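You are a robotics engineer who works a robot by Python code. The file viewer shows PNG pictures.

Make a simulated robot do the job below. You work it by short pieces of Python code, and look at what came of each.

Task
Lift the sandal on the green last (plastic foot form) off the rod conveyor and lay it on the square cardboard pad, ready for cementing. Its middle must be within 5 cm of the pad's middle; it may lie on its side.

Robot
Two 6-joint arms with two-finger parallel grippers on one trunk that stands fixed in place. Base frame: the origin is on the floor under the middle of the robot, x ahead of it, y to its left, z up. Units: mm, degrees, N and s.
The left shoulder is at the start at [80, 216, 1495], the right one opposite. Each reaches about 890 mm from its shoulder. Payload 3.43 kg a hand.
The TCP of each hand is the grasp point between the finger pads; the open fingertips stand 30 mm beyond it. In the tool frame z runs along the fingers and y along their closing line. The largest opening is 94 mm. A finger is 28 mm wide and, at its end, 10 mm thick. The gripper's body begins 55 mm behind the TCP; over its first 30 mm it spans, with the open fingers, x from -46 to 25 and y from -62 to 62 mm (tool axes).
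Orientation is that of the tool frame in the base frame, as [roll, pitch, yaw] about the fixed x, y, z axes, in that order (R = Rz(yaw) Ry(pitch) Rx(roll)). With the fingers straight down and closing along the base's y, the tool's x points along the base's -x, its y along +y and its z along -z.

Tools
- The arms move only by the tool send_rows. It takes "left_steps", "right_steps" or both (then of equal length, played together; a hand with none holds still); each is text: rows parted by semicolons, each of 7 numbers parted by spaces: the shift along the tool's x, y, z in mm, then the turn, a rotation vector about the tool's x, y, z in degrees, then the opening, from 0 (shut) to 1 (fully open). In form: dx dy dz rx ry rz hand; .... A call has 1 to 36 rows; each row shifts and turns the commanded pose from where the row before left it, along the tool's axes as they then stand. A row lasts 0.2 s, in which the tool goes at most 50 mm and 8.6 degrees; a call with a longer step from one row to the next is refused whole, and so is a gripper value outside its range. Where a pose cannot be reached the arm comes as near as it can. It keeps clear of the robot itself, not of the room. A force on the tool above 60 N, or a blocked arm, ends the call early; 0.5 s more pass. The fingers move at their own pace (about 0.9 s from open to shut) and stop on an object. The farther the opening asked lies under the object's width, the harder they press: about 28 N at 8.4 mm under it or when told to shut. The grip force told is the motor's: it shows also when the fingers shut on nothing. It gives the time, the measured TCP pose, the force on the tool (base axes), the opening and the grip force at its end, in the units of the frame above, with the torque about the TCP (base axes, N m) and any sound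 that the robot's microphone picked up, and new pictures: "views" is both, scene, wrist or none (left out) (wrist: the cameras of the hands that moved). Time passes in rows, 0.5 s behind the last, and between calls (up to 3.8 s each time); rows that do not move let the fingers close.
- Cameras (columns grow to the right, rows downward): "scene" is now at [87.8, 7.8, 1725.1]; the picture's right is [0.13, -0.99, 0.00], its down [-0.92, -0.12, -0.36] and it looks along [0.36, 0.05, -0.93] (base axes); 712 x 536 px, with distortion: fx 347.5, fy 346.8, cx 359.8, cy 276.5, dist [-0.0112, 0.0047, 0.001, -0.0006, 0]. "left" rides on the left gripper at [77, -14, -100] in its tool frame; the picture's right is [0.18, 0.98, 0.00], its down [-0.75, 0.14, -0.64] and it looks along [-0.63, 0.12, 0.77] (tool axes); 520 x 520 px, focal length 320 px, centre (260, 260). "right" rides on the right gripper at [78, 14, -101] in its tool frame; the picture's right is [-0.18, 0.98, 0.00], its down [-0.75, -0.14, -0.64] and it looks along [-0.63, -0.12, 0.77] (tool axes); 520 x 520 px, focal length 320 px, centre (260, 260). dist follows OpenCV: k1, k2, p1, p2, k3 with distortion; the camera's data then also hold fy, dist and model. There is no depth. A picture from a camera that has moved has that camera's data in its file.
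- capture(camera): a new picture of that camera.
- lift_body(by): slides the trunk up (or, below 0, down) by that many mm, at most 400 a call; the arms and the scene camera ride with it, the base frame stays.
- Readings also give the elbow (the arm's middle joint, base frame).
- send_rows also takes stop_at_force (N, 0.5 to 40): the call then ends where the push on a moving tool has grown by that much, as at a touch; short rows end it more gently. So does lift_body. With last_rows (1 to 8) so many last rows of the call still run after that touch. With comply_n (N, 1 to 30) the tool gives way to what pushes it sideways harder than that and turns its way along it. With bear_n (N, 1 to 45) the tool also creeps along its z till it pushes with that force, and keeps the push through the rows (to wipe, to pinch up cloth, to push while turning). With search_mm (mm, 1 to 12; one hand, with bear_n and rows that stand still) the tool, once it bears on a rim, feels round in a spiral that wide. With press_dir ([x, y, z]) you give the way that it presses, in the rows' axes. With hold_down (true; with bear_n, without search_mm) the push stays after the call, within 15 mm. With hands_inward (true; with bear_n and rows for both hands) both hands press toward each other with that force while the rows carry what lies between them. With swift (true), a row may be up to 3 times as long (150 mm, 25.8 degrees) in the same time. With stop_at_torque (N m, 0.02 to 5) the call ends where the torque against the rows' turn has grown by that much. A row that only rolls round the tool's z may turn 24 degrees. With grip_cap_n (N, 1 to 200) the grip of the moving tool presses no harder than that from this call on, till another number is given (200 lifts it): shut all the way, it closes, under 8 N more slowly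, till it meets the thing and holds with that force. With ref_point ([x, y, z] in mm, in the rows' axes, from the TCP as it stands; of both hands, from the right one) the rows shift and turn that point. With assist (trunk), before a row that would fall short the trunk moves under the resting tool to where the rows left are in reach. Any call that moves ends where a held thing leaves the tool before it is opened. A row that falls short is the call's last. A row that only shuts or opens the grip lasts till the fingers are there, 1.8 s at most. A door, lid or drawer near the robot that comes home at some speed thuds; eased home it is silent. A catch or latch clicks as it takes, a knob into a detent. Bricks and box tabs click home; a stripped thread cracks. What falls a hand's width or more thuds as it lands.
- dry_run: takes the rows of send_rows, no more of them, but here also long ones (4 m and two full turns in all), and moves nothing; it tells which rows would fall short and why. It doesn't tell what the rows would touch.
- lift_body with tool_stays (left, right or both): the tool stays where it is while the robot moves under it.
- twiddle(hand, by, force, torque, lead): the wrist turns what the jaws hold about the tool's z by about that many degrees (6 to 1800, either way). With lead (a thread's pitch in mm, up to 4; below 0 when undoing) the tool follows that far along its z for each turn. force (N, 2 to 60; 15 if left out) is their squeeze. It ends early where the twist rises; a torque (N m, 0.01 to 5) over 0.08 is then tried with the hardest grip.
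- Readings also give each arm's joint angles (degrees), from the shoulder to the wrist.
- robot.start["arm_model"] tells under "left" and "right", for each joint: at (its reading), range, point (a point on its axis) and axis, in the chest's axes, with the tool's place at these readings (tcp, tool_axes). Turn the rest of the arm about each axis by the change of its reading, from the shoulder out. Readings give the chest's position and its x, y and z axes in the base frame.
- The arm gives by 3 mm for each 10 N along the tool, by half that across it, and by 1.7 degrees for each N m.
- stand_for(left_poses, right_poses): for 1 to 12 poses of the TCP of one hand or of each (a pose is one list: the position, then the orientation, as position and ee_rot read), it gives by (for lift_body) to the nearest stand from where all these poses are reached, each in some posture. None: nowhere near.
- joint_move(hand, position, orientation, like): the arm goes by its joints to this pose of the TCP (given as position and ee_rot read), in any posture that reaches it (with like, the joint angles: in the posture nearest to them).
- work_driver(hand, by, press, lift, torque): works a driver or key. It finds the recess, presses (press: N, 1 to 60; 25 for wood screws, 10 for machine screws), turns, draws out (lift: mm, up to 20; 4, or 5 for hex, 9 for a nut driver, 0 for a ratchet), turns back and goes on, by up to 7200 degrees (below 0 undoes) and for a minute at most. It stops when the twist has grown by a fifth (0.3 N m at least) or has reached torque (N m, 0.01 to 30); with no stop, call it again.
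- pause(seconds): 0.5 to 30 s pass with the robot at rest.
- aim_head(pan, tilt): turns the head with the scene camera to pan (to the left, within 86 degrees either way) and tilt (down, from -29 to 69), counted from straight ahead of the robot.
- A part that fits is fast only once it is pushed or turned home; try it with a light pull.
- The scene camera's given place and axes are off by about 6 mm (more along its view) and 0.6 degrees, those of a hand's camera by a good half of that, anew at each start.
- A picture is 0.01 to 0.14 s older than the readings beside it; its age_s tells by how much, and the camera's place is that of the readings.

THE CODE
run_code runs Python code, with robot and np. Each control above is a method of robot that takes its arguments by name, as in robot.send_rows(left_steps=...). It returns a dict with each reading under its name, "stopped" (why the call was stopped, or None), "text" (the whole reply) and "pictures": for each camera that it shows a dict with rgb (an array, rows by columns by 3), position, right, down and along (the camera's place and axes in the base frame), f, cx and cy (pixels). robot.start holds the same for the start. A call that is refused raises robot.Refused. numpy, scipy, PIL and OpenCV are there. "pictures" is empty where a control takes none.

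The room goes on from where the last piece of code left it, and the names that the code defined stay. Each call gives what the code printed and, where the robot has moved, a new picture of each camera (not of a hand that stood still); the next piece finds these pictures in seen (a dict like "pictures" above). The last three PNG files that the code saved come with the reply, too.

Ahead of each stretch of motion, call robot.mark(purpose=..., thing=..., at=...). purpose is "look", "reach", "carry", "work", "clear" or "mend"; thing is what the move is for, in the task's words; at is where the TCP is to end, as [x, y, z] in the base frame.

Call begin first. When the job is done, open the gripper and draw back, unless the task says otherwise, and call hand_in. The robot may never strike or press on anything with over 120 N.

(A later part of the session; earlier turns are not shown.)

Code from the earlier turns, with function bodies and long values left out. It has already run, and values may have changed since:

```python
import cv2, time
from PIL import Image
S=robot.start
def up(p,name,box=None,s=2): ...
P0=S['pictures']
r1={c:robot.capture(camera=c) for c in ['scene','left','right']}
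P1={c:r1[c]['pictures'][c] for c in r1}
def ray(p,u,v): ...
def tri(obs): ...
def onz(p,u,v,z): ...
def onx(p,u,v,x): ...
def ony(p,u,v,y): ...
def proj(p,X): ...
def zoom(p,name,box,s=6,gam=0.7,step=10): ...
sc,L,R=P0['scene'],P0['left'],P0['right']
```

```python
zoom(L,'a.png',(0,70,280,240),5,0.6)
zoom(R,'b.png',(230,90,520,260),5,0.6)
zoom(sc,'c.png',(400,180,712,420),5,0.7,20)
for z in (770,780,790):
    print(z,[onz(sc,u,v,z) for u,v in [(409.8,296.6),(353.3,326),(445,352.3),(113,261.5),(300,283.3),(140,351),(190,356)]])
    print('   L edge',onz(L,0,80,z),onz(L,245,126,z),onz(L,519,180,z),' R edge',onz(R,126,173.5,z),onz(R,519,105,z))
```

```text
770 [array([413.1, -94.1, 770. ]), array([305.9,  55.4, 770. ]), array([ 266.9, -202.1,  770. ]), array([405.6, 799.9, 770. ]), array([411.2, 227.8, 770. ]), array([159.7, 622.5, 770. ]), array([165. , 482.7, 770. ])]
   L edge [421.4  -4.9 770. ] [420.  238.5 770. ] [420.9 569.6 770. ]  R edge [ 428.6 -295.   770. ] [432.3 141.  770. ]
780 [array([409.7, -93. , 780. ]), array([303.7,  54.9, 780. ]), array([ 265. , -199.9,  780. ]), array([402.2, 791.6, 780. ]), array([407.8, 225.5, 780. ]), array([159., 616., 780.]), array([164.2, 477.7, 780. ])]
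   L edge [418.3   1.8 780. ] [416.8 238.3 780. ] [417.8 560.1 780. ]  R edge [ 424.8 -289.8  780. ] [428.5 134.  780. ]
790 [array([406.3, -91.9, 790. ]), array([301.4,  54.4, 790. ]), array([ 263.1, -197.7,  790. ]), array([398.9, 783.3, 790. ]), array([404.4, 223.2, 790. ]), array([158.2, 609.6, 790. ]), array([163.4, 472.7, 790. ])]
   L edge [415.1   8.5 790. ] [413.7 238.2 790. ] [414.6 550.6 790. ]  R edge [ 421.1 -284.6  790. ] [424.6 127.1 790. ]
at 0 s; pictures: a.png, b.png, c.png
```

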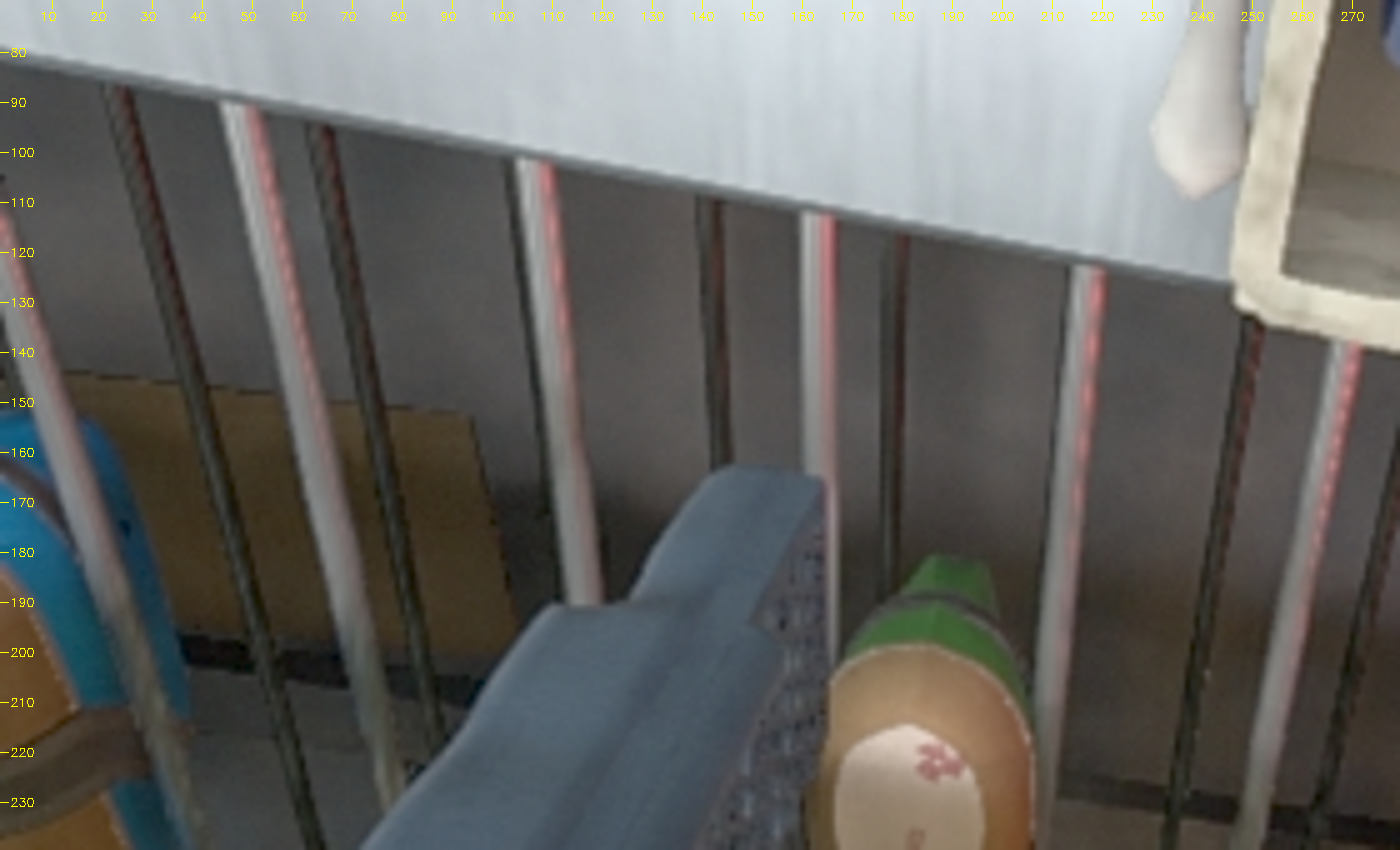

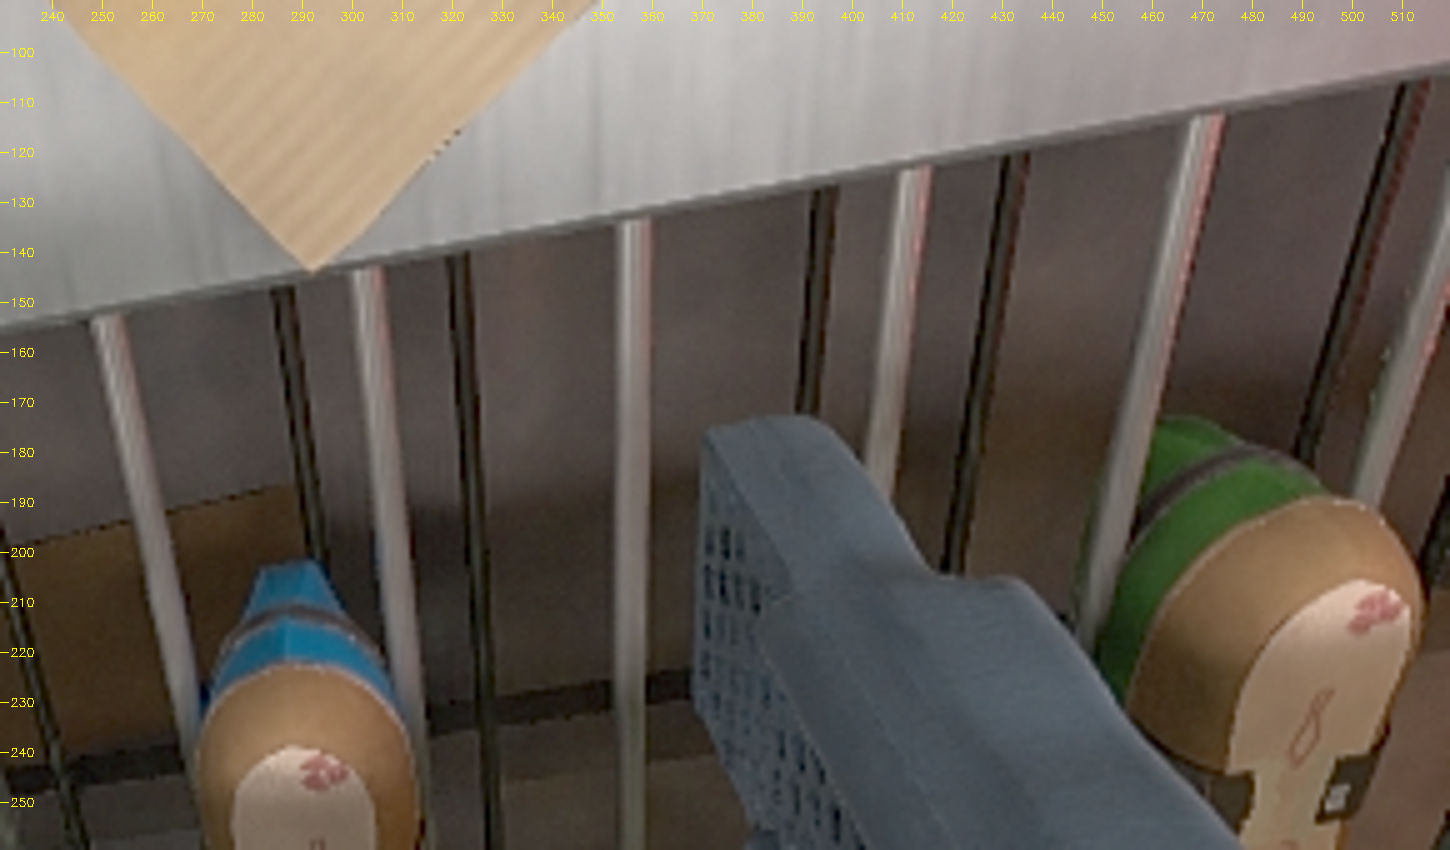

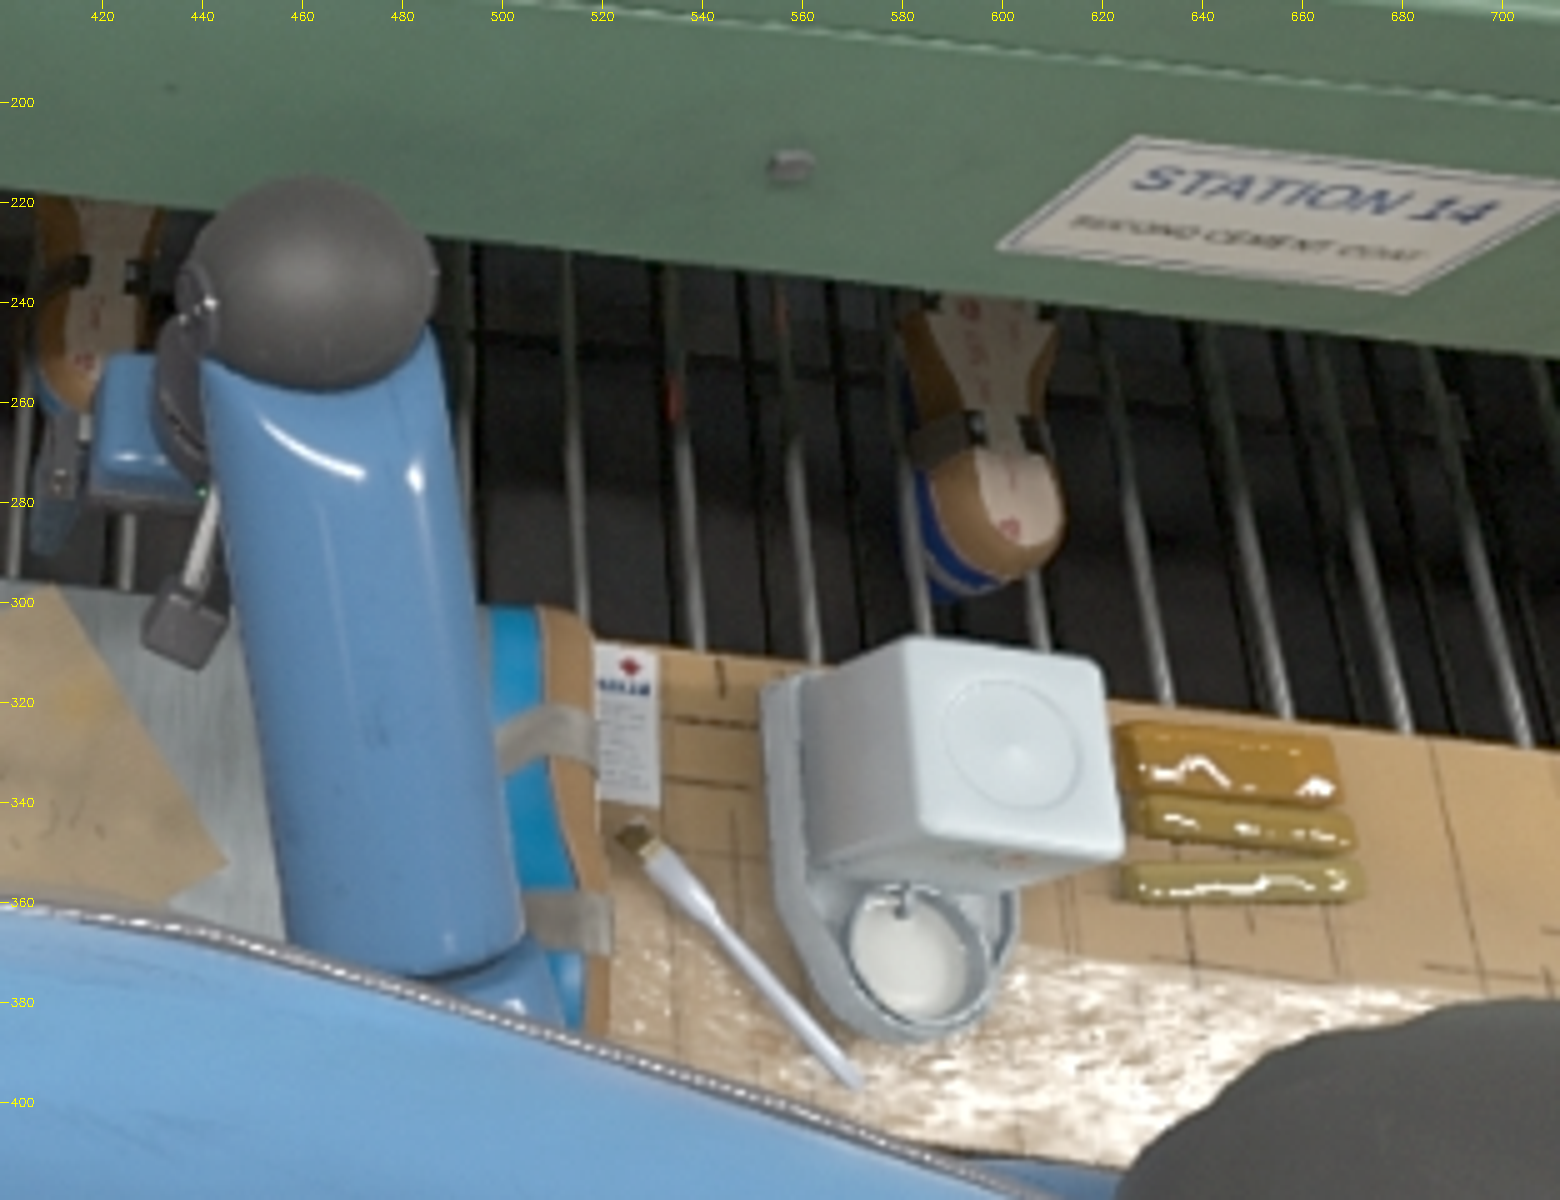

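```python
from scipy.optimize import least_squares
from scipy.spatial.transform import Rotation as Rot
def adj(p,e):
    # e: error in camera axes (3 shift mm, 3 rot deg)
    q=dict(p);M=np.array([p['right'],p['down'],p['along']]).T
    M2=M@Rot.from_rotvec(np.radians(e[3:])).as_matrix()
    q['position']=np.array(p['position'])+M@e[:3];q['right'],q['down'],q['along']=M2.T
    return q
rods={'L':[(0,163.2,113),(0,163.8,160),(1,217,124),(1,209.5,205),(-1,106.3,102),(-1,116.5,188),(-2,47.5,91),(-2,76,220),(2,268.5,139),(2,249.5,238)],
'R':[(0,471,113),(0,447.5,215),(-1,412.5,124),(-1,406.3,180),(-2,356.3,135),(-2,355.5,255),(-2,355,325),(-3,303,144),(-3,311,228),(-4,250.8,153),(-4,266,228),(1,503.5,187),(1,518,143)],
'S':[(1,312.5,284),(0,334.8,286.5),(-1,357,289),(-1,366.5,215),(-2,379.5,292),(-3,402,294.5),(-4,424.5,297),(-8,516,302),(-9,539,309),(-10,562,311.5),(-13,632.5,319),(-14,656.5,322),(-15,680,325),(-16,704,328),(6,204,271),(7,183.3,269),(8,162.5,266.5),(9,141.5,264),(10,120.7,262),(7,208,199),(9,169,195)]}
edge={'L':[(0,80.5),(100,100),(200,119),(245,127.5),(519,180.5)],'R':[(126,173.5),(230,156),(330,138),(440,118),(519,104)],'S':[(113,261.5),(210,273),(300,283.3),(370,291),(425,298),(540,310),(660,323.5)]}
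pts={'flower':{'S':(325.2,242.7),'L':(187,222),'R':(504.5,211)},'label':{'S':(325.5,224),'L':(192,258),'R':(497,249)},
'dtip':{'L':(182,249.5),'R':(488.5,242.5)},'dtop':{'L':(183,235.5),'R':(495,227.5)},'sR':{'L':(174,247.8),'R':(480,243.7)},'sL':{'L':(189.7,250),'R':(496.7,241)},'sL2':{'L':(189.5,262),'R':(492.5,254)},
'pad':{'S':(409.8,296.3),'R':(292,144)},'yel':{'S':(415,319.5),'R':(263,77)},'box':{'S':(287,280),'L':(247,130.5)},'bfl':{'S':(416.5,252),'R':(294.3,243.5)},'floorcard':{'L':(94,153),'R':(289,186.5)}}
base={'S':sc,'L':L,'R':R};names=list(pts)
X0=np.concatenate([tri([(base[c],*uv) for c,uv in pts[n].items()])[0] for n in names])
def linedist(p,u,v,a,dirn):
    o,d=ray(p,u,v);n=np.cross(a-o,dirn);n/=np.linalg.norm(n);return (n@d)*p['f']
def res(x):
    C={c:adj(base[c],x[6*i:6*i+6]) for i,c in enumerate('SLR')}
    y0,sp,zr,xe,ze,yaw=x[18:24];X=x[24:].reshape(-1,3);r=[]
    ex=np.array([np.cos(yaw),np.sin(yaw),0]);ey=np.array([-np.sin(yaw),np.cos(yaw),0])
    for c in rods:
        for k,u,v in rods[c]: r.append(linedist(C[c],u,v,np.array([600,y0,zr])+ey*sp*k,ex)/.5)
        for u,v in edge[c]: r.append(linedist(C[c],u,v,np.array([xe,0,ze]),ey)/.8)
    for n,Xi in zip(names,X):
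        for c,uv in pts[n].items(): r+=list((proj(C[c],Xi)-uv)/(2 if n in('yel','box') else .6))
    r.append((X[names.index('pad')][2]-ze-3)/2);r.append((X[names.index('yel')][2]-ze-3)/2)
    r+=list((proj(C['S'],[388,249.8,1230])-[235.5,203])/1.5)+list((proj(C['S'],[369.3,-121.8,1232.5])-[462.5,236])/1.5)
    r+=list(x[0:3]/[4,4,7])+list(x[3:6]/.5)+list(x[6:9]/2.5)+list(x[9:12]/.35)+list(x[12:15]/2.5)+list(x[15:18]/.35)
    return np.array(r)
sol=least_squares(res,np.r_[np.zeros(18),135,68,700,415,780,0,X0],loss='soft_l1')
x=sol.x;np.set_printoptions(suppress=True,precision=2)
print(x[:18].reshape(3,6),x[18:24],np.sqrt((sol.fun**2).mean()))
cov=np.linalg.inv(sol.jac.T@sol.jac);print(np.sqrt(np.diag(cov))[18:27])
for n,Xi in zip(names,x[24:].reshape(-1,3)):print(n,Xi)
E={'scene':x[0:6],'left':x[6:12],'right':x[12:18]}
sc2,L2,R2=adj(sc,E['scene']),adj(L,E['left']),adj(R,E['right'])
zb=x[22]
print([onz(sc2,u,v,zb+3) for u,v in [(409.8,296.3),(353.3,326),(445,352.3)]])
print('hood lower edge',[onx(sc2,330,209.5,xx) for xx in (410,430,450,470,500)])
print('hood top edge',[onx(sc2,330,145,xx) for xx in (410,430,450,470,500)])
print('pillar', onz(sc2,113.5,257,zb),onz(sc2,113.5,257,x[20]))
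```

```text
[[ 2.89  1.2   7.32  0.53  0.11  0.6 ]
 [ 0.51  2.23 -6.27 -0.16 -0.4  -0.18]
 [ 0.63 -5.47  3.29  0.27 -0.01 -0.23]] [130.93  69.99 697.39 421.32 776.61   0.  ] 0.530790005939469
[ 2.17  0.66  7.78  6.04 14.74  0.    4.93  2.32  7.29]
flower [572.33 175.53 749.64]
label [640.44 185.41 747.67]
dtip [625.52 169.62 748.07]
dtop [597.99 170.5  749.33]
sR [624.75 157.58 748.46]
sL [625.17 181.07 747.3 ]
sL2 [649.79 181.8  747.24]
pad [419.64 -95.96 779.55]
yel [ 351.92 -115.49  779.6 ]
box [394.13 237.65 865.5 ]
bfl [ 574.38 -108.65  751.23]
floorcard [ 668.09 -103.37  392.89]
[array([418.2, -95.4, 779.6]), array([313.2,  52.8, 779.6]), array([ 271.9, -200. ,  779.6])]
hood lower edge [array([ 410. ,   97.5, 1205.3]), array([ 430. ,  103.3, 1173.3]), array([ 450. ,  109.1, 1141.3]), array([ 470. ,  114.9, 1109.3]), array([ 500. ,  123.5, 1061.3])]
hood top edge [array([ 410. ,   84.7, 1361.3]), array([ 430. ,   89.6, 1339.1]), array([ 450. ,   94.6, 1316.8]), array([ 470. ,   99.5, 1294.6]), array([ 500. ,  107. , 1261.2])]
pillar [435.6 794.3 776.6] [464.8 860.7 697.4]
at 0 s; pictures: none, as the robot has not moved
```

```python
from scipy.spatial.transform import Slerp
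from scipy.interpolate import CubicSpline, PchipInterpolator
Rdown=Rot.from_matrix(np.diag([-1.,1,-1]))
def ori(pitch=0,roll=0,yaw=0):
    # pitch: fingers swing forward; roll: wrist leans to +y; yaw about base z
    return Rot.from_euler('z',yaw,degrees=True)*Rot.from_euler('x',-roll,degrees=True)*Rot.from_euler('y',-pitch,degrees=True)*Rdown
def eul(Rm): return Rm.as_euler('xyz',degrees=True)
def pose(r,h='left'): return np.array(r[h+'_position'],float),Rot.from_euler('xyz',r[h+'_ee_rot'],degrees=True)
def torows(p0,R0,poses,g):
    out=[];g=np.broadcast_to(g,len(poses))
    for (p,Rm),gi in zip(poses,g):
        d=R0.inv().apply(p-p0);w=(R0.inv()*Rm).as_rotvec(degrees=True)
        out.append(' '.join('%.2f'%v for v in [*d,*w])+' %.3f'%gi);p0,R0=p,Rm
    return '; '.join(out)
def ease(n): 
    t=np.arange(1,n+1)/n;return t*t*(3-2*t)
def bez(ctrl,s):
    c=np.array(ctrl,float)
    while len(c)>1:c=c[:-1]*(1-s)+c[1:]*s
    return c[0]
def path(ctrl,n): return [(v[:3],ori(*v[3:])) for v in (bez(ctrl,s) for s in ease(n))]
AM=S['arm_model']['left']
def fk(q):
    T=np.eye(4);P=[]
    for i in range(7):
        p=np.array(AM['point'][i]);a=np.array(AM['axis'][i]);P.append(T[:3,:3]@p+T[:3,3])
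        M=Rot.from_rotvec(a*np.radians(q[i]-AM['at'][i])).as_matrix();Ti=np.eye(4);Ti[:3,:3]=M;Ti[:3,3]=p-M@p;T=T@Ti
    return T[:3,:3]@AM['tcp']+T[:3,3],Rot.from_matrix(T[:3,:3]@np.array(AM['tool_axes']).T),np.array(P)
def ik(p,Rm,cz,q0):
    ch=np.array([.3,.7,cz]);idx=[0,1,3,4,5,6]
    def f(v):
        q=np.zeros(7);q[idx]=v;t,Rr,_=fk(q);return np.r_[t+ch-p,(Rr.inv()*Rm).as_rotvec(degrees=True)*3]
    s=least_squares(f,np.array(q0)[idx]);q=np.zeros(7);q[idx]=s.x
    return q,fk(q)[2]+ch,np.abs(s.fun).max()
print('blue heel,toe',onz(R2,288,222,730),onz(R2,306,333,738),onz(R2,306,333,748))
for u,v in [(206,230),(160,230),(205.5,250),(160,250),(206,270),(157.5,270),(207.5,283),(152.5,285),(183,198.3)]: print((u,v),onz(L2,u,v,724))
print('body',[onz(sc2,u,v,1130) for u,v in [(278,227),(272,254),(283,238)]])
q=S['left_joint angles']
p1=path([[388.2,249.5,1024.6,0,0,0],[385,195,1000,6,0,0],[425,166,965,20,0,0],[465,166,950,30,0,0]],9)
for p,Rm in p1:
    q,P,e=ik(p,Rm,1494.6,q);print(p,q,'wrist',P[5],round(e,2))
print(robot.dry_run(left_steps=torows(*pose(S),p1,1))['text'])
for p in [(465,166,810),(560,166,810),(620,166,795),(645,166,738)]:
    q,P,e=ik(np.array(p),ori(30),1354.6,q);print(p,q,'elbow',P[3],'fore',P[4],'wrist',P[5],round(e,2))
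for v in [(645,166,878,30,0,0),(520,150,900,30,10,-3),(400,80,900,30,30,-10),(270,-40,870,30,48,-20),(265,-40,845,30,48,-20)]:
    q,P,e=ik(np.array(v[:3]),ori(*v[3:]),1494.6,q);print(v,q,'elbow',P[3],'wrist',P[5],round(e,2))
print(robot.stand_for(left_poses=[[645,166,738,*eul(ori(30))]])['text'])
print(robot.stand_for(left_poses=[[265,-40,845,*eul(ori(30,48,-20))]])['text'])
print(robot.stand_for(left_poses=[[262,-45,845,*eul(ori(30,48,-10))]])['text'])
```

```text
blue heel,toe [ 550.  -113.3  730. ] [ 803.2 -110.5  738. ] [ 789.9 -110.4  748. ]
(206, 230) [600.2 200.8 724. ]
(160, 230) [613.6 131.  724. ]
(205.5, 250) [639.7 203.  724. ]
(160, 250) [653.7 130.4 724. ]
(206, 270) [683.2 207.1 724. ]
(157.5, 270) [699.  125.5 724. ]
(207.5, 283) [713.7 212.1 724. ]
(152.5, 285) [737.4 116.  724. ]
(183, 198.3) [551.2 164.2 724. ]
body [array([ 405.8,  204.9, 1130. ]), array([ 347.6,  203.9, 1130. ]), array([ 383.3,  190.3, 1130. ])]
[ 388.02  243.98 1022.03] [   5.16   -5.51    0.    119.72    0.06 -113.58   -5.14] wrist [ 385.72  243.94 1227.02] 0.0
[ 388.97  230.09 1014.85] [   2.63   -6.98    0.    119.79    0.13 -110.2    -2.58] wrist [ 379.56  230.05 1219.63] 0.0
[ 393.67  212.31 1003.9 ] [  -0.79   -8.73    0.    119.27   -0.09 -104.48    0.77] wrist [ 371.99  212.27 1207.75] 0.0
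[403.6  194.88 990.6 ] [ -4.31 -10.26   0.   117.78  -0.81 -96.76   4.14] wrist [ 365.15  194.84 1191.97] 0.0
[418.09 180.88 976.99] [ -7.21 -11.22   0.   115.35  -2.02 -87.99   6.99] wrist [ 360.64  180.84 1173.78] 0.0
[434.64 171.79 965.17] [ -9.08 -11.56   0.   112.4   -3.39 -79.49   9.07] wrist [ 359.09  171.75 1155.74] 0.0
[449.94 167.38 956.57] [ -9.93 -11.43   0.   109.6   -4.55 -72.52  10.31] wrist [ 359.92  167.35 1140.75] 0.0
[460.89 166.1  951.61] [-10.12 -11.15   0.   107.59  -5.27 -67.96  10.86] wrist [ 361.63  166.07 1130.98] 0.0
[465. 166. 950.] [-10.11 -11.     0.   106.85  -5.5  -66.34  10.99] wrist [ 362.49  165.97 1127.53] 0.0
every row is in reach
(465, 166, 810) [-10.11 -11.     0.   106.85  -5.5  -66.34  10.99] elbow [ 47.75 222.1  991.95] fore [151.01 203.65 965.54] wrist [362.49 165.97 987.53] 0.0
(560, 166, 810) [ -7.6    3.83   0.    91.36  -4.17 -65.47   8.33] elbow [140.67 208.25 995.62] fore [244.33 194.39 968.01] wrist [457.49 165.97 987.53] 0.0
(620, 166, 795) [ -6.57  13.9    0.    75.68  -3.79 -59.8    7.61] elbow [ 202.27  202.26 1011.84] fore [302.98 190.64 974.14] wrist [517.49 165.97 972.53] 0.0
(645, 166, 738) [ -6.22  21.44   0.    54.03  -4.34 -45.71   8.42] elbow [ 246.07  198.25 1030.96] fore [334.69 188.57 969.7 ] wrist [542.49 165.97 915.53] 0.0
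(645, 166, 878, 30, 0, 0) [ -6.22  21.44   0.    54.03  -4.34 -45.71   8.42] elbow [ 246.07  198.25 1170.96] wrist [ 542.49  165.97 1055.53] 0.0
(520, 150, 900, 30, 10, -3) [ -5.09  -1.77   0.    88.22   9.15 -56.17   1.73] elbow [ 105.79  214.04 1131.37] wrist [ 419.25  186.11 1074.84] 0.0
(400, 80, 900, 30, 30, -10) [ -7.56 -17.24   0.    98.67  34.11 -54.02  -7.87] elbow [   8.62  225.81 1137.67] wrist [ 314.47  185.18 1053.78] 0.0
(270, -40, 870, 30, 48, -20) [-35.05 -23.15   0.    90.14  60.39 -34.44 -13.33] elbow [  -8.67  278.62 1146.98] wrist [218.81 119.01 988.83] 0.0
(265, -40, 845, 30, 48, -20) [-36.04 -21.55   0.    83.87  66.64 -31.55 -20.28] elbow [   0.3   274.42 1144.09] wrist [213.81 119.   963.84] 0.0
by: -300.0
by: -100.0
by: 0.0
at 0 s; pictures: scene
```

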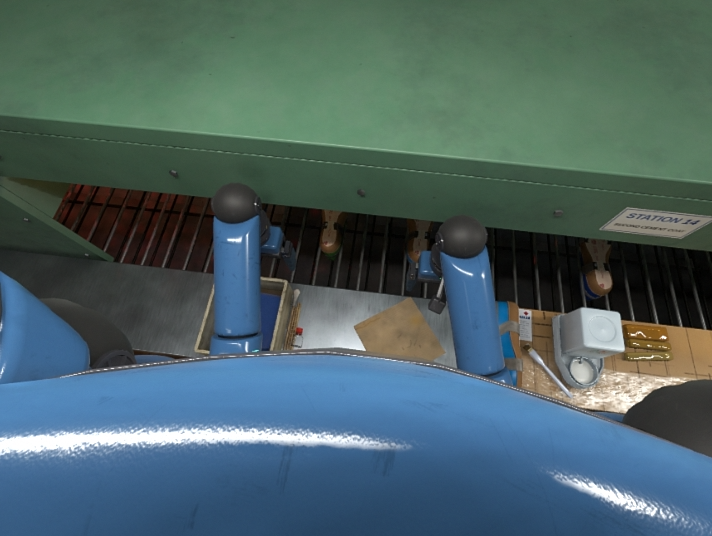

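```python
def V(*v): return (np.array(v[:3],float),ori(*v[3:]))
for d in (120,140,160):
    ps=[V(465,166,950,30),V(560,166,810+d,30),V(620,166,795+d,30),V(645,166,738+d,30)]
    print(d,robot.dry_run(left_steps=torows(*pose(S),ps,1))['text'])
for yaw in (0,-10,-20,-30):
    ps=[V(465,166,950,30),V(645,166,878,30),V(520,150,900,30,10,yaw*.2),V(400,80,900,30,30,yaw*.5),V(270,-40,870,30,48,yaw),V(265,-40,835,30,48,yaw)]
    print(yaw,robot.dry_run(left_steps=torows(*pose(S),ps,1))['text'])
```

```text
120 every row is in reach
140 every row is in reach
160 every row is in reach
0 every row is in reach
-10 every row is in reach
-20 every row is in reach
-30 every row is in reach
at 0 s; pictures: scene
```

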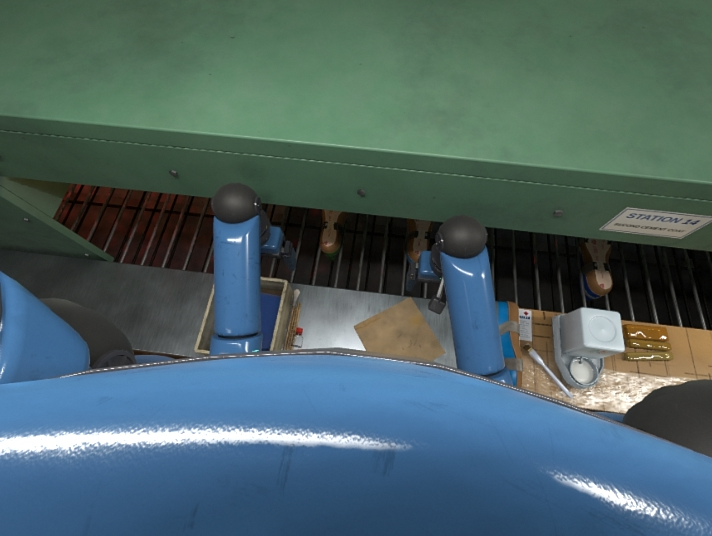

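```python
robot.mark(purpose="reach",thing="sandal on the green last",at=[645,166,738])
r=robot.send_rows(left_steps=torows(*pose(S),p1,1),views='both')
print(r['text']);A1=r
```

```text
time: 2.3
left_position: [466.0, 165.1, 952.0]
left_ee_rot: [-179.9, 30.1, 179.9]
left_ft_force: [0.0, -0.2, -0.2]
left_moment: [0.01, 0.02, 0.01]
left_grip_width: 93.9
left_grip_force: 0.0
left_joint angles: [-10.0, -11.1, 0.0, 107.4, -5.4, -66.6, 10.8]
left_elbow: [48.7, 218.3, 1132.3]
right_position: [369.5, -121.8, 1027.2]
right_ee_rot: [180.0, 0.2, -180.0]
right_ft_force: [-0.5, 0.3, 0.3]
right_moment: [0.0, -0.02, 0.0]
right_grip_width: 94.1
right_grip_force: 0.0
right_joint angles: [-17.9, -5.6, 0.0, 120.9, 0.0, -115.1, 17.9]
right_elbow: [79.2, -215.2, 1130.7]
left joints allow a turn about the tool's z of: [180.0, -160.0]
trunk travel left (down, up): [-826.0, 14.0]
chest position: [0.3, 0.7, 1494.6]
chest axes: [[1.0, 0.0, -0.0001], [0.0, 1.0, 0.0], [0.0001, 0.0, 1.0]]
head pan, tilt: [7.6, 68.8]
at 2 s; pictures: scene, left
```

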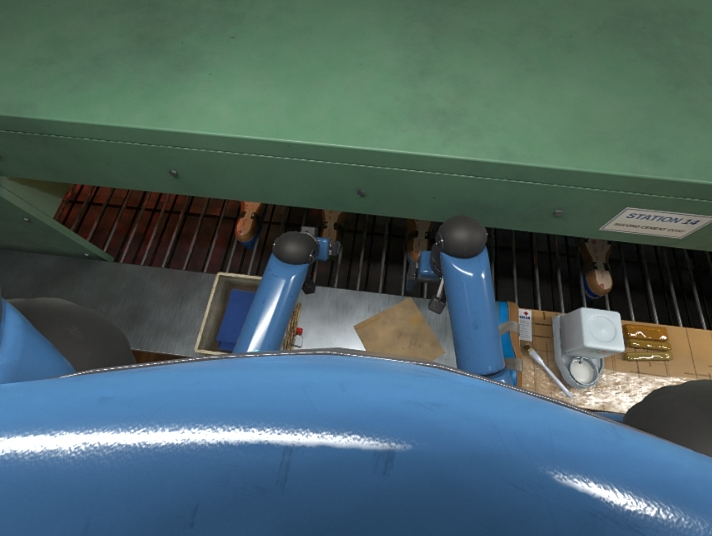

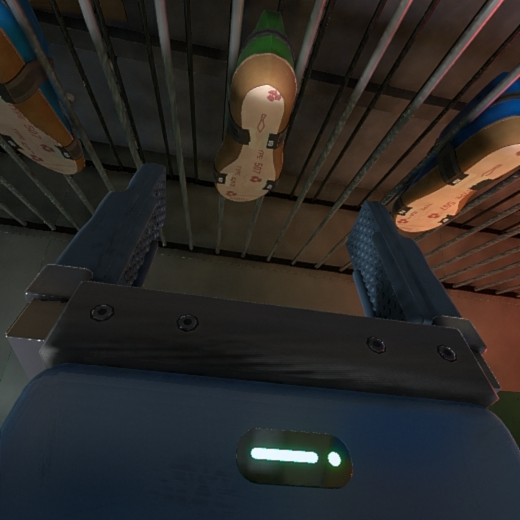

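```python
r=robot.lift_body(by=-140);print(r['text']);A2=r
```

```text
time: 4.6
left_position: [465.5, 165.6, 811.6]
left_ee_rot: [-179.9, 30.1, 179.9]
left_ft_force: [-0.3, -0.1, 0.3]
left_moment: [0.02, 0.02, 0.01]
left_grip_width: 93.9
left_grip_force: 0.0
left_joint angles: [-10.0, -11.1, 0.0, 107.3, -5.4, -66.5, 10.8]
left_elbow: [47.2, 219.5, 994.2]
right_position: [371.0, -122.9, 889.2]
right_ee_rot: [180.0, 0.3, -180.0]
right_ft_force: [-0.1, -0.6, 0.2]
right_moment: [-0.01, 0.01, 0.01]
right_grip_width: 94.1
right_grip_force: 0.1
right_joint angles: [-17.9, -5.5, 0.0, 121.0, -0.1, -115.3, 17.8]
right_elbow: [81.3, -214.1, 991.3]
trunk travel left (down, up): [-686.0, 154.0]
chest position: [0.4, 0.5, 1354.7]
chest axes: [[1.0, 0.0, 0.0001], [0.0, 1.0, 0.0], [-0.0001, 0.0, 1.0]]
head pan, tilt: [7.6, 68.8]
at 5 s; pictures: scene, right, left
```

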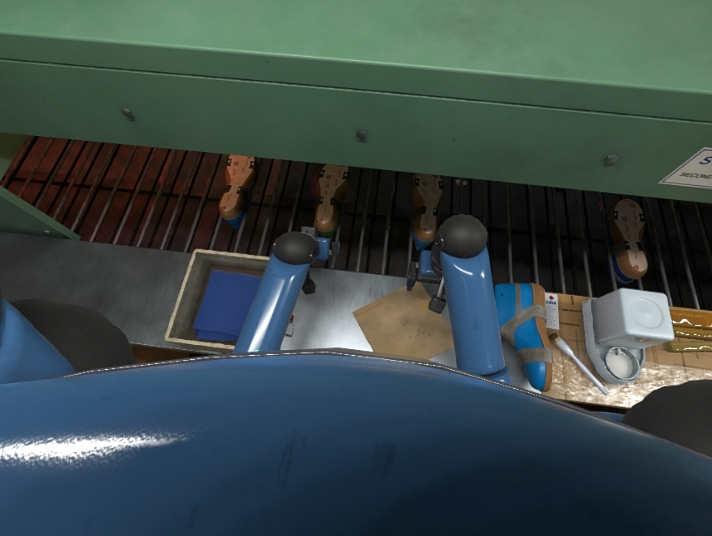

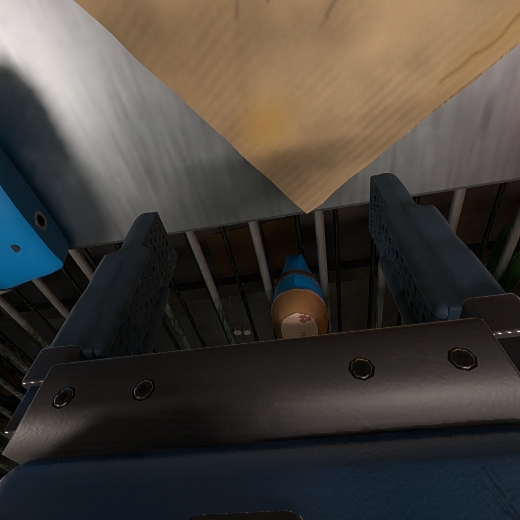

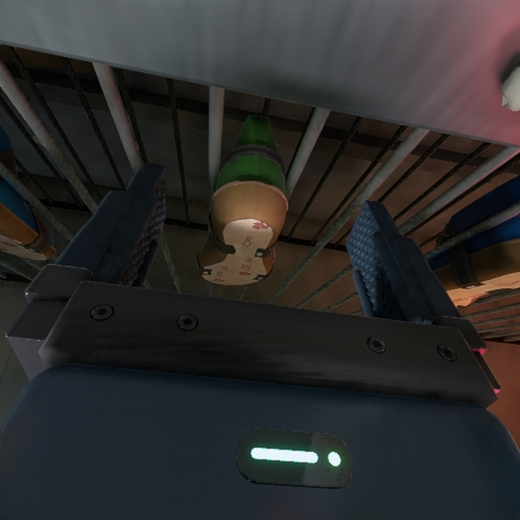

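```python
B=dict(seen);La=A1['pictures']['left'];Lb=B['left'];scb=B['scene'];Rb=B['right']
print(Lb['position'],scb['position'],Rb['position'])
zoom(La,'a.png',(190,0,340,220),6,0.6)
zoom(Lb,'b.png',(170,80,340,300),6,0.6)
zoom(scb,'c.png',(300,110,712,400),4,0.7,20)
```

```text
[347.6 151.1 858.3] [  87.5    7.8 1585.6] [ 293.  -106.7  990.6]
at 5 s; pictures: a.png, b.png, c.png
```

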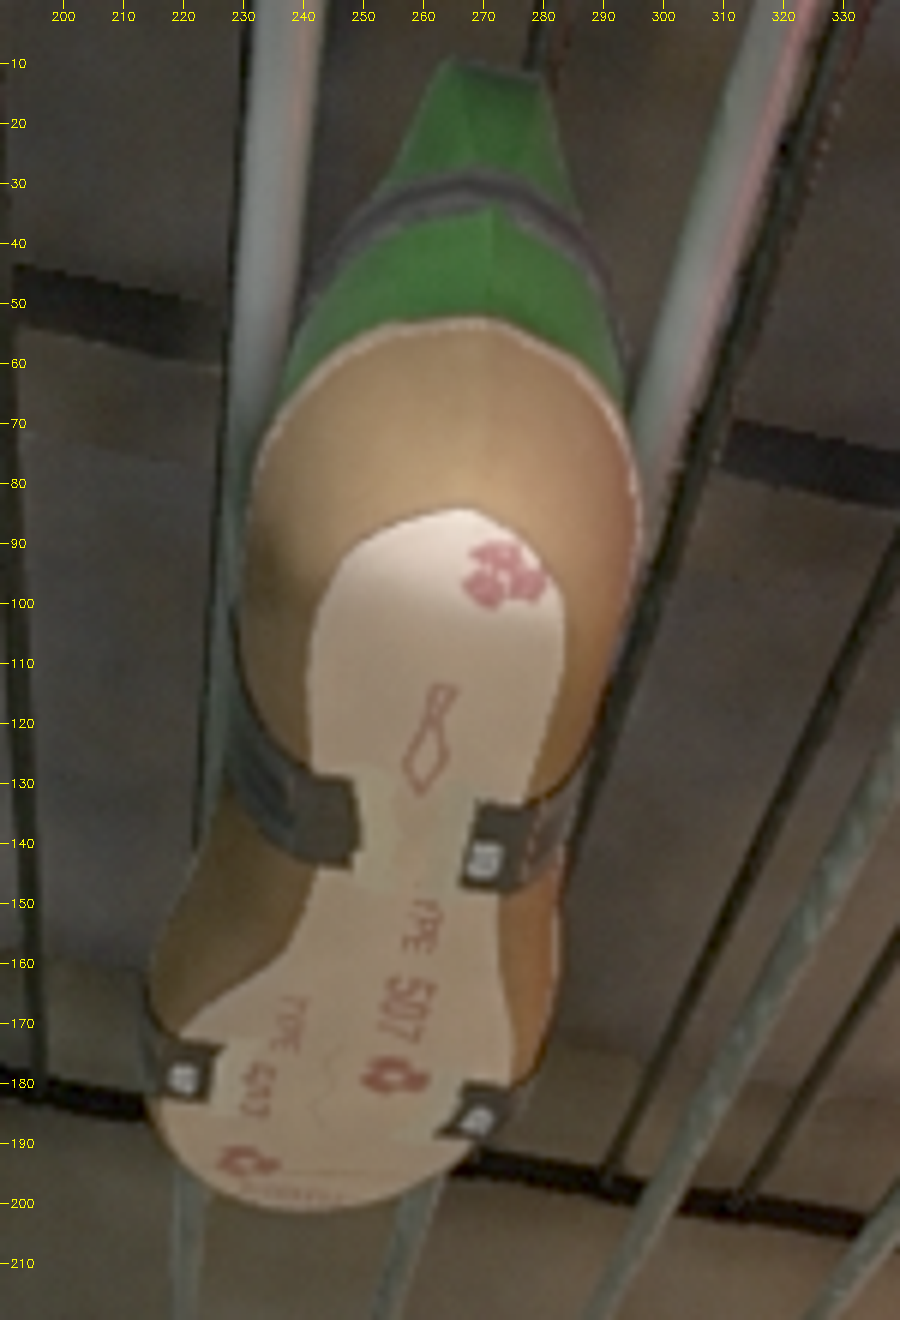

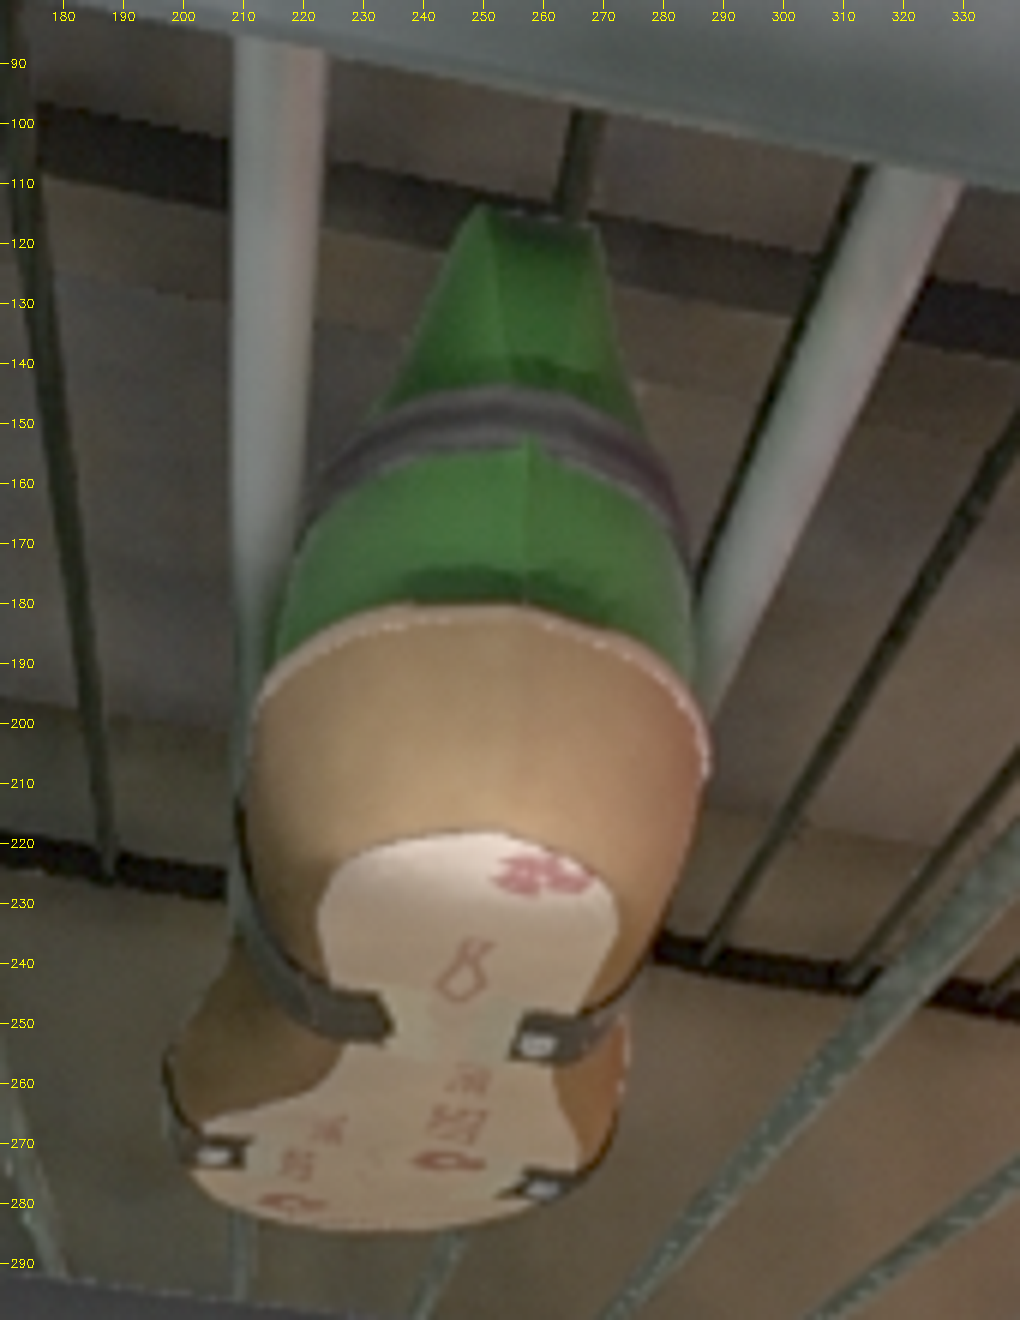

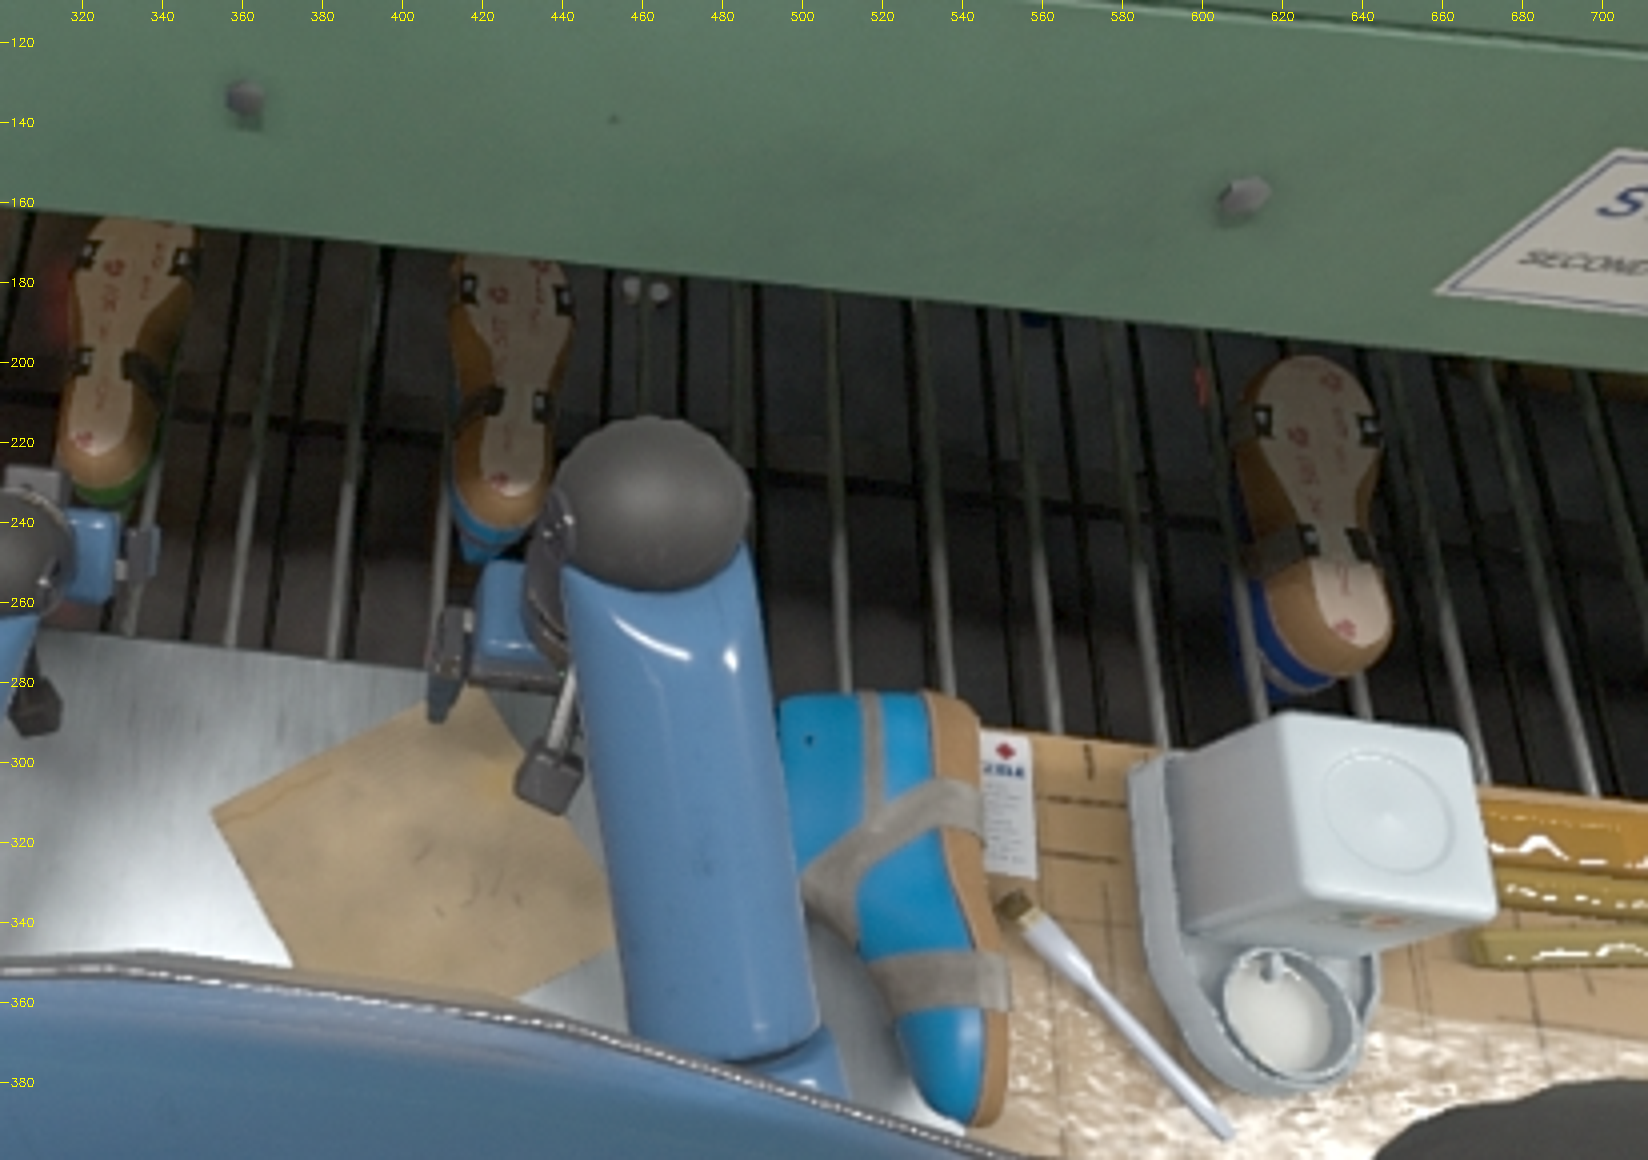

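```python
base={'S':sc,'L':L,'R':R,'La':La,'Lb':Lb,'Sb':scb,'Rb':Rb}
rods['La']=[(0,236.7,2),(0,234,50),(0,220.3,212),(1,320,2),(1,299.7,65),(1,255.5,210)]
rods['Lb']=[(0,216.3,90),(0,214.5,155),(0,210,290),(1,321.5,110),(1,290.5,183),(1,242,293)]
rods['Sb']=[(-1,357.3,270),(-2,382.5,273),(-7,511,281),(-9,563,291),(-10,590,295),(-14,698,307)]
rods['Rb']=[(-3,319,212),(-4,254,222),(-5,190.5,233),(-1,460.5,189)]
edge['Lb']=[(215,86),(262,96),(330,110.3),(0,43.5)];edge['Sb']=[(320,267.3),(400,276),(560,293)];edge['Rb']=[(70,249.5),(230,225),(500,181)]
pts['flower'].update(La=(273.7,95.3),Lb=(260.3,225.5),Sb=(320.6,219.3))
pts['label'].update(La=(270.3,143),Lb=(259,253.5),Sb=(320.8,198.5))
pts['dtip'].update(La=(259.5,132),Lb=(246,246.3));pts['dtop'].update(La=(263.5,113.8),Lb=(249,236.3))
pts['sR'].update(La=(247.7,128.8),Lb=(232.7,244.7));pts['sL'].update(La=(268.3,133),Lb=(256.5,248));pts['sL2'].update(La=(266.3,147),Lb=(254,256))
pts['labFL']={'La':(269,186),'Lb':(260,277.5),'Sb':(321.5,172)};pts['labFR']={'La':(220,179.3),'Lb':(205,272),'Sb':(345.5,174)}
pts['coneR']={'La':(264.5,9),'Lb':(249.5,113.5)};pts['coneL']={'La':(279,12),'Lb':(268.5,117)}
pts['heelstrap']={'La':(271,34),'Lb':(257.5,151.5)}
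pts['pad']['Rb']=(307,212.5);pts['yel'].update(Rb=(263,123));pts['bfl'].update(Sb=(424,229),Rb=(304.5,319.5))
pts['pad2']={'S':(353.3,326),'Sb':(352.3,311.8)}
names=list(pts);views=list(base)
X0=np.concatenate([tri([(base[c],*uv) for c,uv in pts[n].items()])[0] for n in names])
def cams(x):
    return {c:adj(base[c],x[6*'SLR'.index(c[0]):][:6]+x[24+6*i:30+6*i]) for i,c in enumerate(views)}
def res(x):
    C=cams(x);nv=len(views)
    y0,sp,zr,xe,ze,yaw=x[18:24];X=x[24+6*nv:].reshape(-1,3);r=[]
    ex=np.array([np.cos(yaw),np.sin(yaw),0]);ey=np.array([-np.sin(yaw),np.cos(yaw),0])
    for c in rods:
        for k,u,v in rods[c]: r.append(linedist(C[c],u,v,np.array([600,y0,zr])+ey*sp*k,ex)/.6)
    for c in edge:
        for u,v in edge[c]: r.append(linedist(C[c],u,v,np.array([xe,0,ze]),ey)/1.)
    for n,Xi in zip(names,X):
        for c,uv in pts[n].items(): r+=list((proj(C[c],Xi)-uv)/(3 if n in('yel','box') else .6))
    for n in('pad','yel','pad2'): r.append((X[names.index(n)][2]-ze-3)/2)
    r+=list((proj(C['S'],[388,249.8,1230])-[235.5,203])/1.5)+list((proj(C['S'],[369.3,-121.8,1232.5])-[462.5,236])/1.5)
    r+=list(x[0:3]/[4,4,7])+list(x[3:6]/.5)+list(x[6:9]/2.5)+list(x[9:12]/.35)+list(x[12:15]/2.5)+list(x[15:18]/.35)
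    r+=list((x[24:24+6*nv].reshape(-1,6)/[1,1,1,.1,.1,.1]).ravel())
    return np.array(r)
def solve():
    global names,views,x,C,PT
    names=list(pts);views=list(base)
    X0=np.concatenate([tri([(base[c],*uv) for c,uv in pts[n].items()])[0] for n in names])
    sol=least_squares(res,np.r_[np.zeros(18),131,70,698,420,778,0,np.zeros(6*len(views)),X0],loss='soft_l1',x_scale='jac')
    x=sol.x;C=cams(x);PT=dict(zip(names,x[24+6*len(views):].reshape(-1,3)))
    print(x[:18].reshape(3,6),x[18:23],np.degrees(x[23]),np.sqrt((sol.fun**2).mean()))
    print('sd',np.sqrt(np.diag(np.linalg.inv(sol.jac.T@sol.jac)))[18:23])
    for n in PT:print(n,PT[n])
solve()
for a,b in [((360.5,192.3),(360.5,134)),((557.5,213),(610.5,158.5)),((173.3,173),(127,112)),((598.5,229),(657.5,182.7))]:
    print('hood',tri([(C['S'],*a),(C['Sb'],*b)]))
for xx in (420,430,440,450,460):print(onx(C['S'],330,209.5,xx),onx(C['Sb'],330,164,xx))
```

```text
[[ 2.39  2.11  5.64  0.65  0.1   0.62]
 [ 0.57  2.88 -7.23 -0.3  -0.23 -0.04]
 [-0.09 -4.14  3.21  0.2  -0.02 -0.16]] [131.81  70.27 695.47 422.47 777.44] 0.09837516679471033 0.47122312536729954
sd [1.89 0.35 3.36 3.1  3.39]
flower [575.39 176.96 748.68]
label [644.05 186.62 746.62]
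dtip [629.42 171.27 746.73]
dtop [600.92 171.28 748.45]
sR [627.6  158.3  747.74]
sL [627.95 181.64 747.33]
sL2 [653.07 182.9  746.43]
pad [420.91 -96.04 780.4 ]
yel [ 352.61 -116.48  780.4 ]
box [395.62 238.64 864.82]
bfl [ 575.52 -109.16  753.36]
floorcard [ 673.25 -103.55  387.14]
labFL [739.32 202.27 742.53]
labFR [738.89 131.02 745.45]
coneR [565.6  156.42 646.6 ]
coneL [564.51 172.74 647.48]
heelstrap [558.48 166.45 690.93]
pad2 [314.25  53.31 780.44]
hood (array([ 459.4,   51. , 1196. ]), [0.1, 0.1])
hood (array([ 458.8, -298.3, 1195.8]), [0.1, 0.1])
hood (array([ 460.6,  400.1, 1196.4]), [0.2, 0.2])
hood (array([ 465.5, -398.7, 1149.6]), [0.1, 0.1])
[ 420.   100.6 1191. ] [ 420.    91.  1173.1]
[ 430.   103.5 1175.1] [ 430.    93.6 1160.8]
[ 440.   106.4 1159.2] [ 440.    96.2 1148.6]
[ 450.   109.3 1143.3] [ 450.    98.7 1136.3]
[ 460.   112.1 1127.4] [ 460.   101.3 1124.1]
at 5 s; pictures: none, as the robot has not moved
```

```python
for u,v in [(231,82),(295.7,85),(228.5,102),(291,112),(226.5,125),(286.5,128),(223,140),(283,145),(215,160),(282,165),(213,172),(240,201.5)]: print((u,v),onz(C['La'],u,v,722))
print('toe',tri([(C['La'],240,201.5),(C['Lb'],229,284.5)]),'heel',tri([(C['La'],269.5,52.5),(C['Lb'],257,180.5)]))
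p0,R0=pose(A2)
p2=path([[*p0,30,0,0],[540,166,812,30,0,0],[598,167,816,30,0,0],[615,167,790,30,0,0]],8)
rows=torows(p0,R0,p2,1);print(robot.dry_run(left_steps=rows)['text'])
r=robot.send_rows(left_steps=rows,views='both');print(r['text']);A3=r
zoom(r['pictures']['left'],'a.png',(100,0,440,330),4,0.6,20)
```

```text
(231, 82) [594.4 133.6 722. ]
(295.7, 85) [582.  199.1 722. ]
(228.5, 102) [620.9 132.7 722. ]
(291, 112) [617.4 203.2 722. ]
(226.5, 125) [656.5 132.6 722. ]
(286.5, 128) [642.6 204.  722. ]
(223, 140) [684.2 129.7 722. ]
(283, 145) [672.7 206.6 722. ]
(215, 160) [728.8 120.5 722. ]
(282, 165) [713.2 214.5 722. ]
(213, 172) [758.8 118.2 722. ]
(240, 201.5) [832.6 166.6 722. ]
toe (array([798.1, 165.3, 741.8]), [0.2, 0.2]) heel (array([554.4, 167.6, 721.3]), [1.0, 1.0])
every row is in reach
time: 6.4
left_position: [614.7, 166.2, 789.5]
left_ee_rot: [-179.9, 30.1, 179.9]
left_ft_force: [0.0, 1.2, 0.6]
left_moment: [-0.01, 0.0, 0.01]
left_grip_width: 93.9
left_grip_force: 0.0
left_joint angles: [-6.4, 12.9, 0.0, 76.0, -3.7, -59.0, 7.4]
left_elbow: [194.0, 204.7, 1007.4]
right_position: [369.5, -121.3, 887.3]
right_ee_rot: [180.0, 0.2, -180.0]
right_ft_force: [-0.3, 0.6, 0.5]
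right_moment: [-0.02, 0.01, -0.02]
right_grip_width: 94.1
right_grip_force: 0.1
right_joint angles: [-17.9, -5.6, 0.0, 120.8, -0.1, -115.1, 17.8]
right_elbow: [81.3, -212.3, 991.1]
left joints allow a turn about the tool's z of: [180.0, -160.0]
trunk travel left (down, up): [-686.0, 154.0]
chest position: [0.7, 0.5, 1354.7]
chest axes: [[1.0, 0.0, -0.0002], [0.0, 1.0, 0.0], [0.0002, 0.0, 1.0]]
head pan, tilt: [7.6, 68.8]
at 6 s; pictures: scene, left, a.png
```

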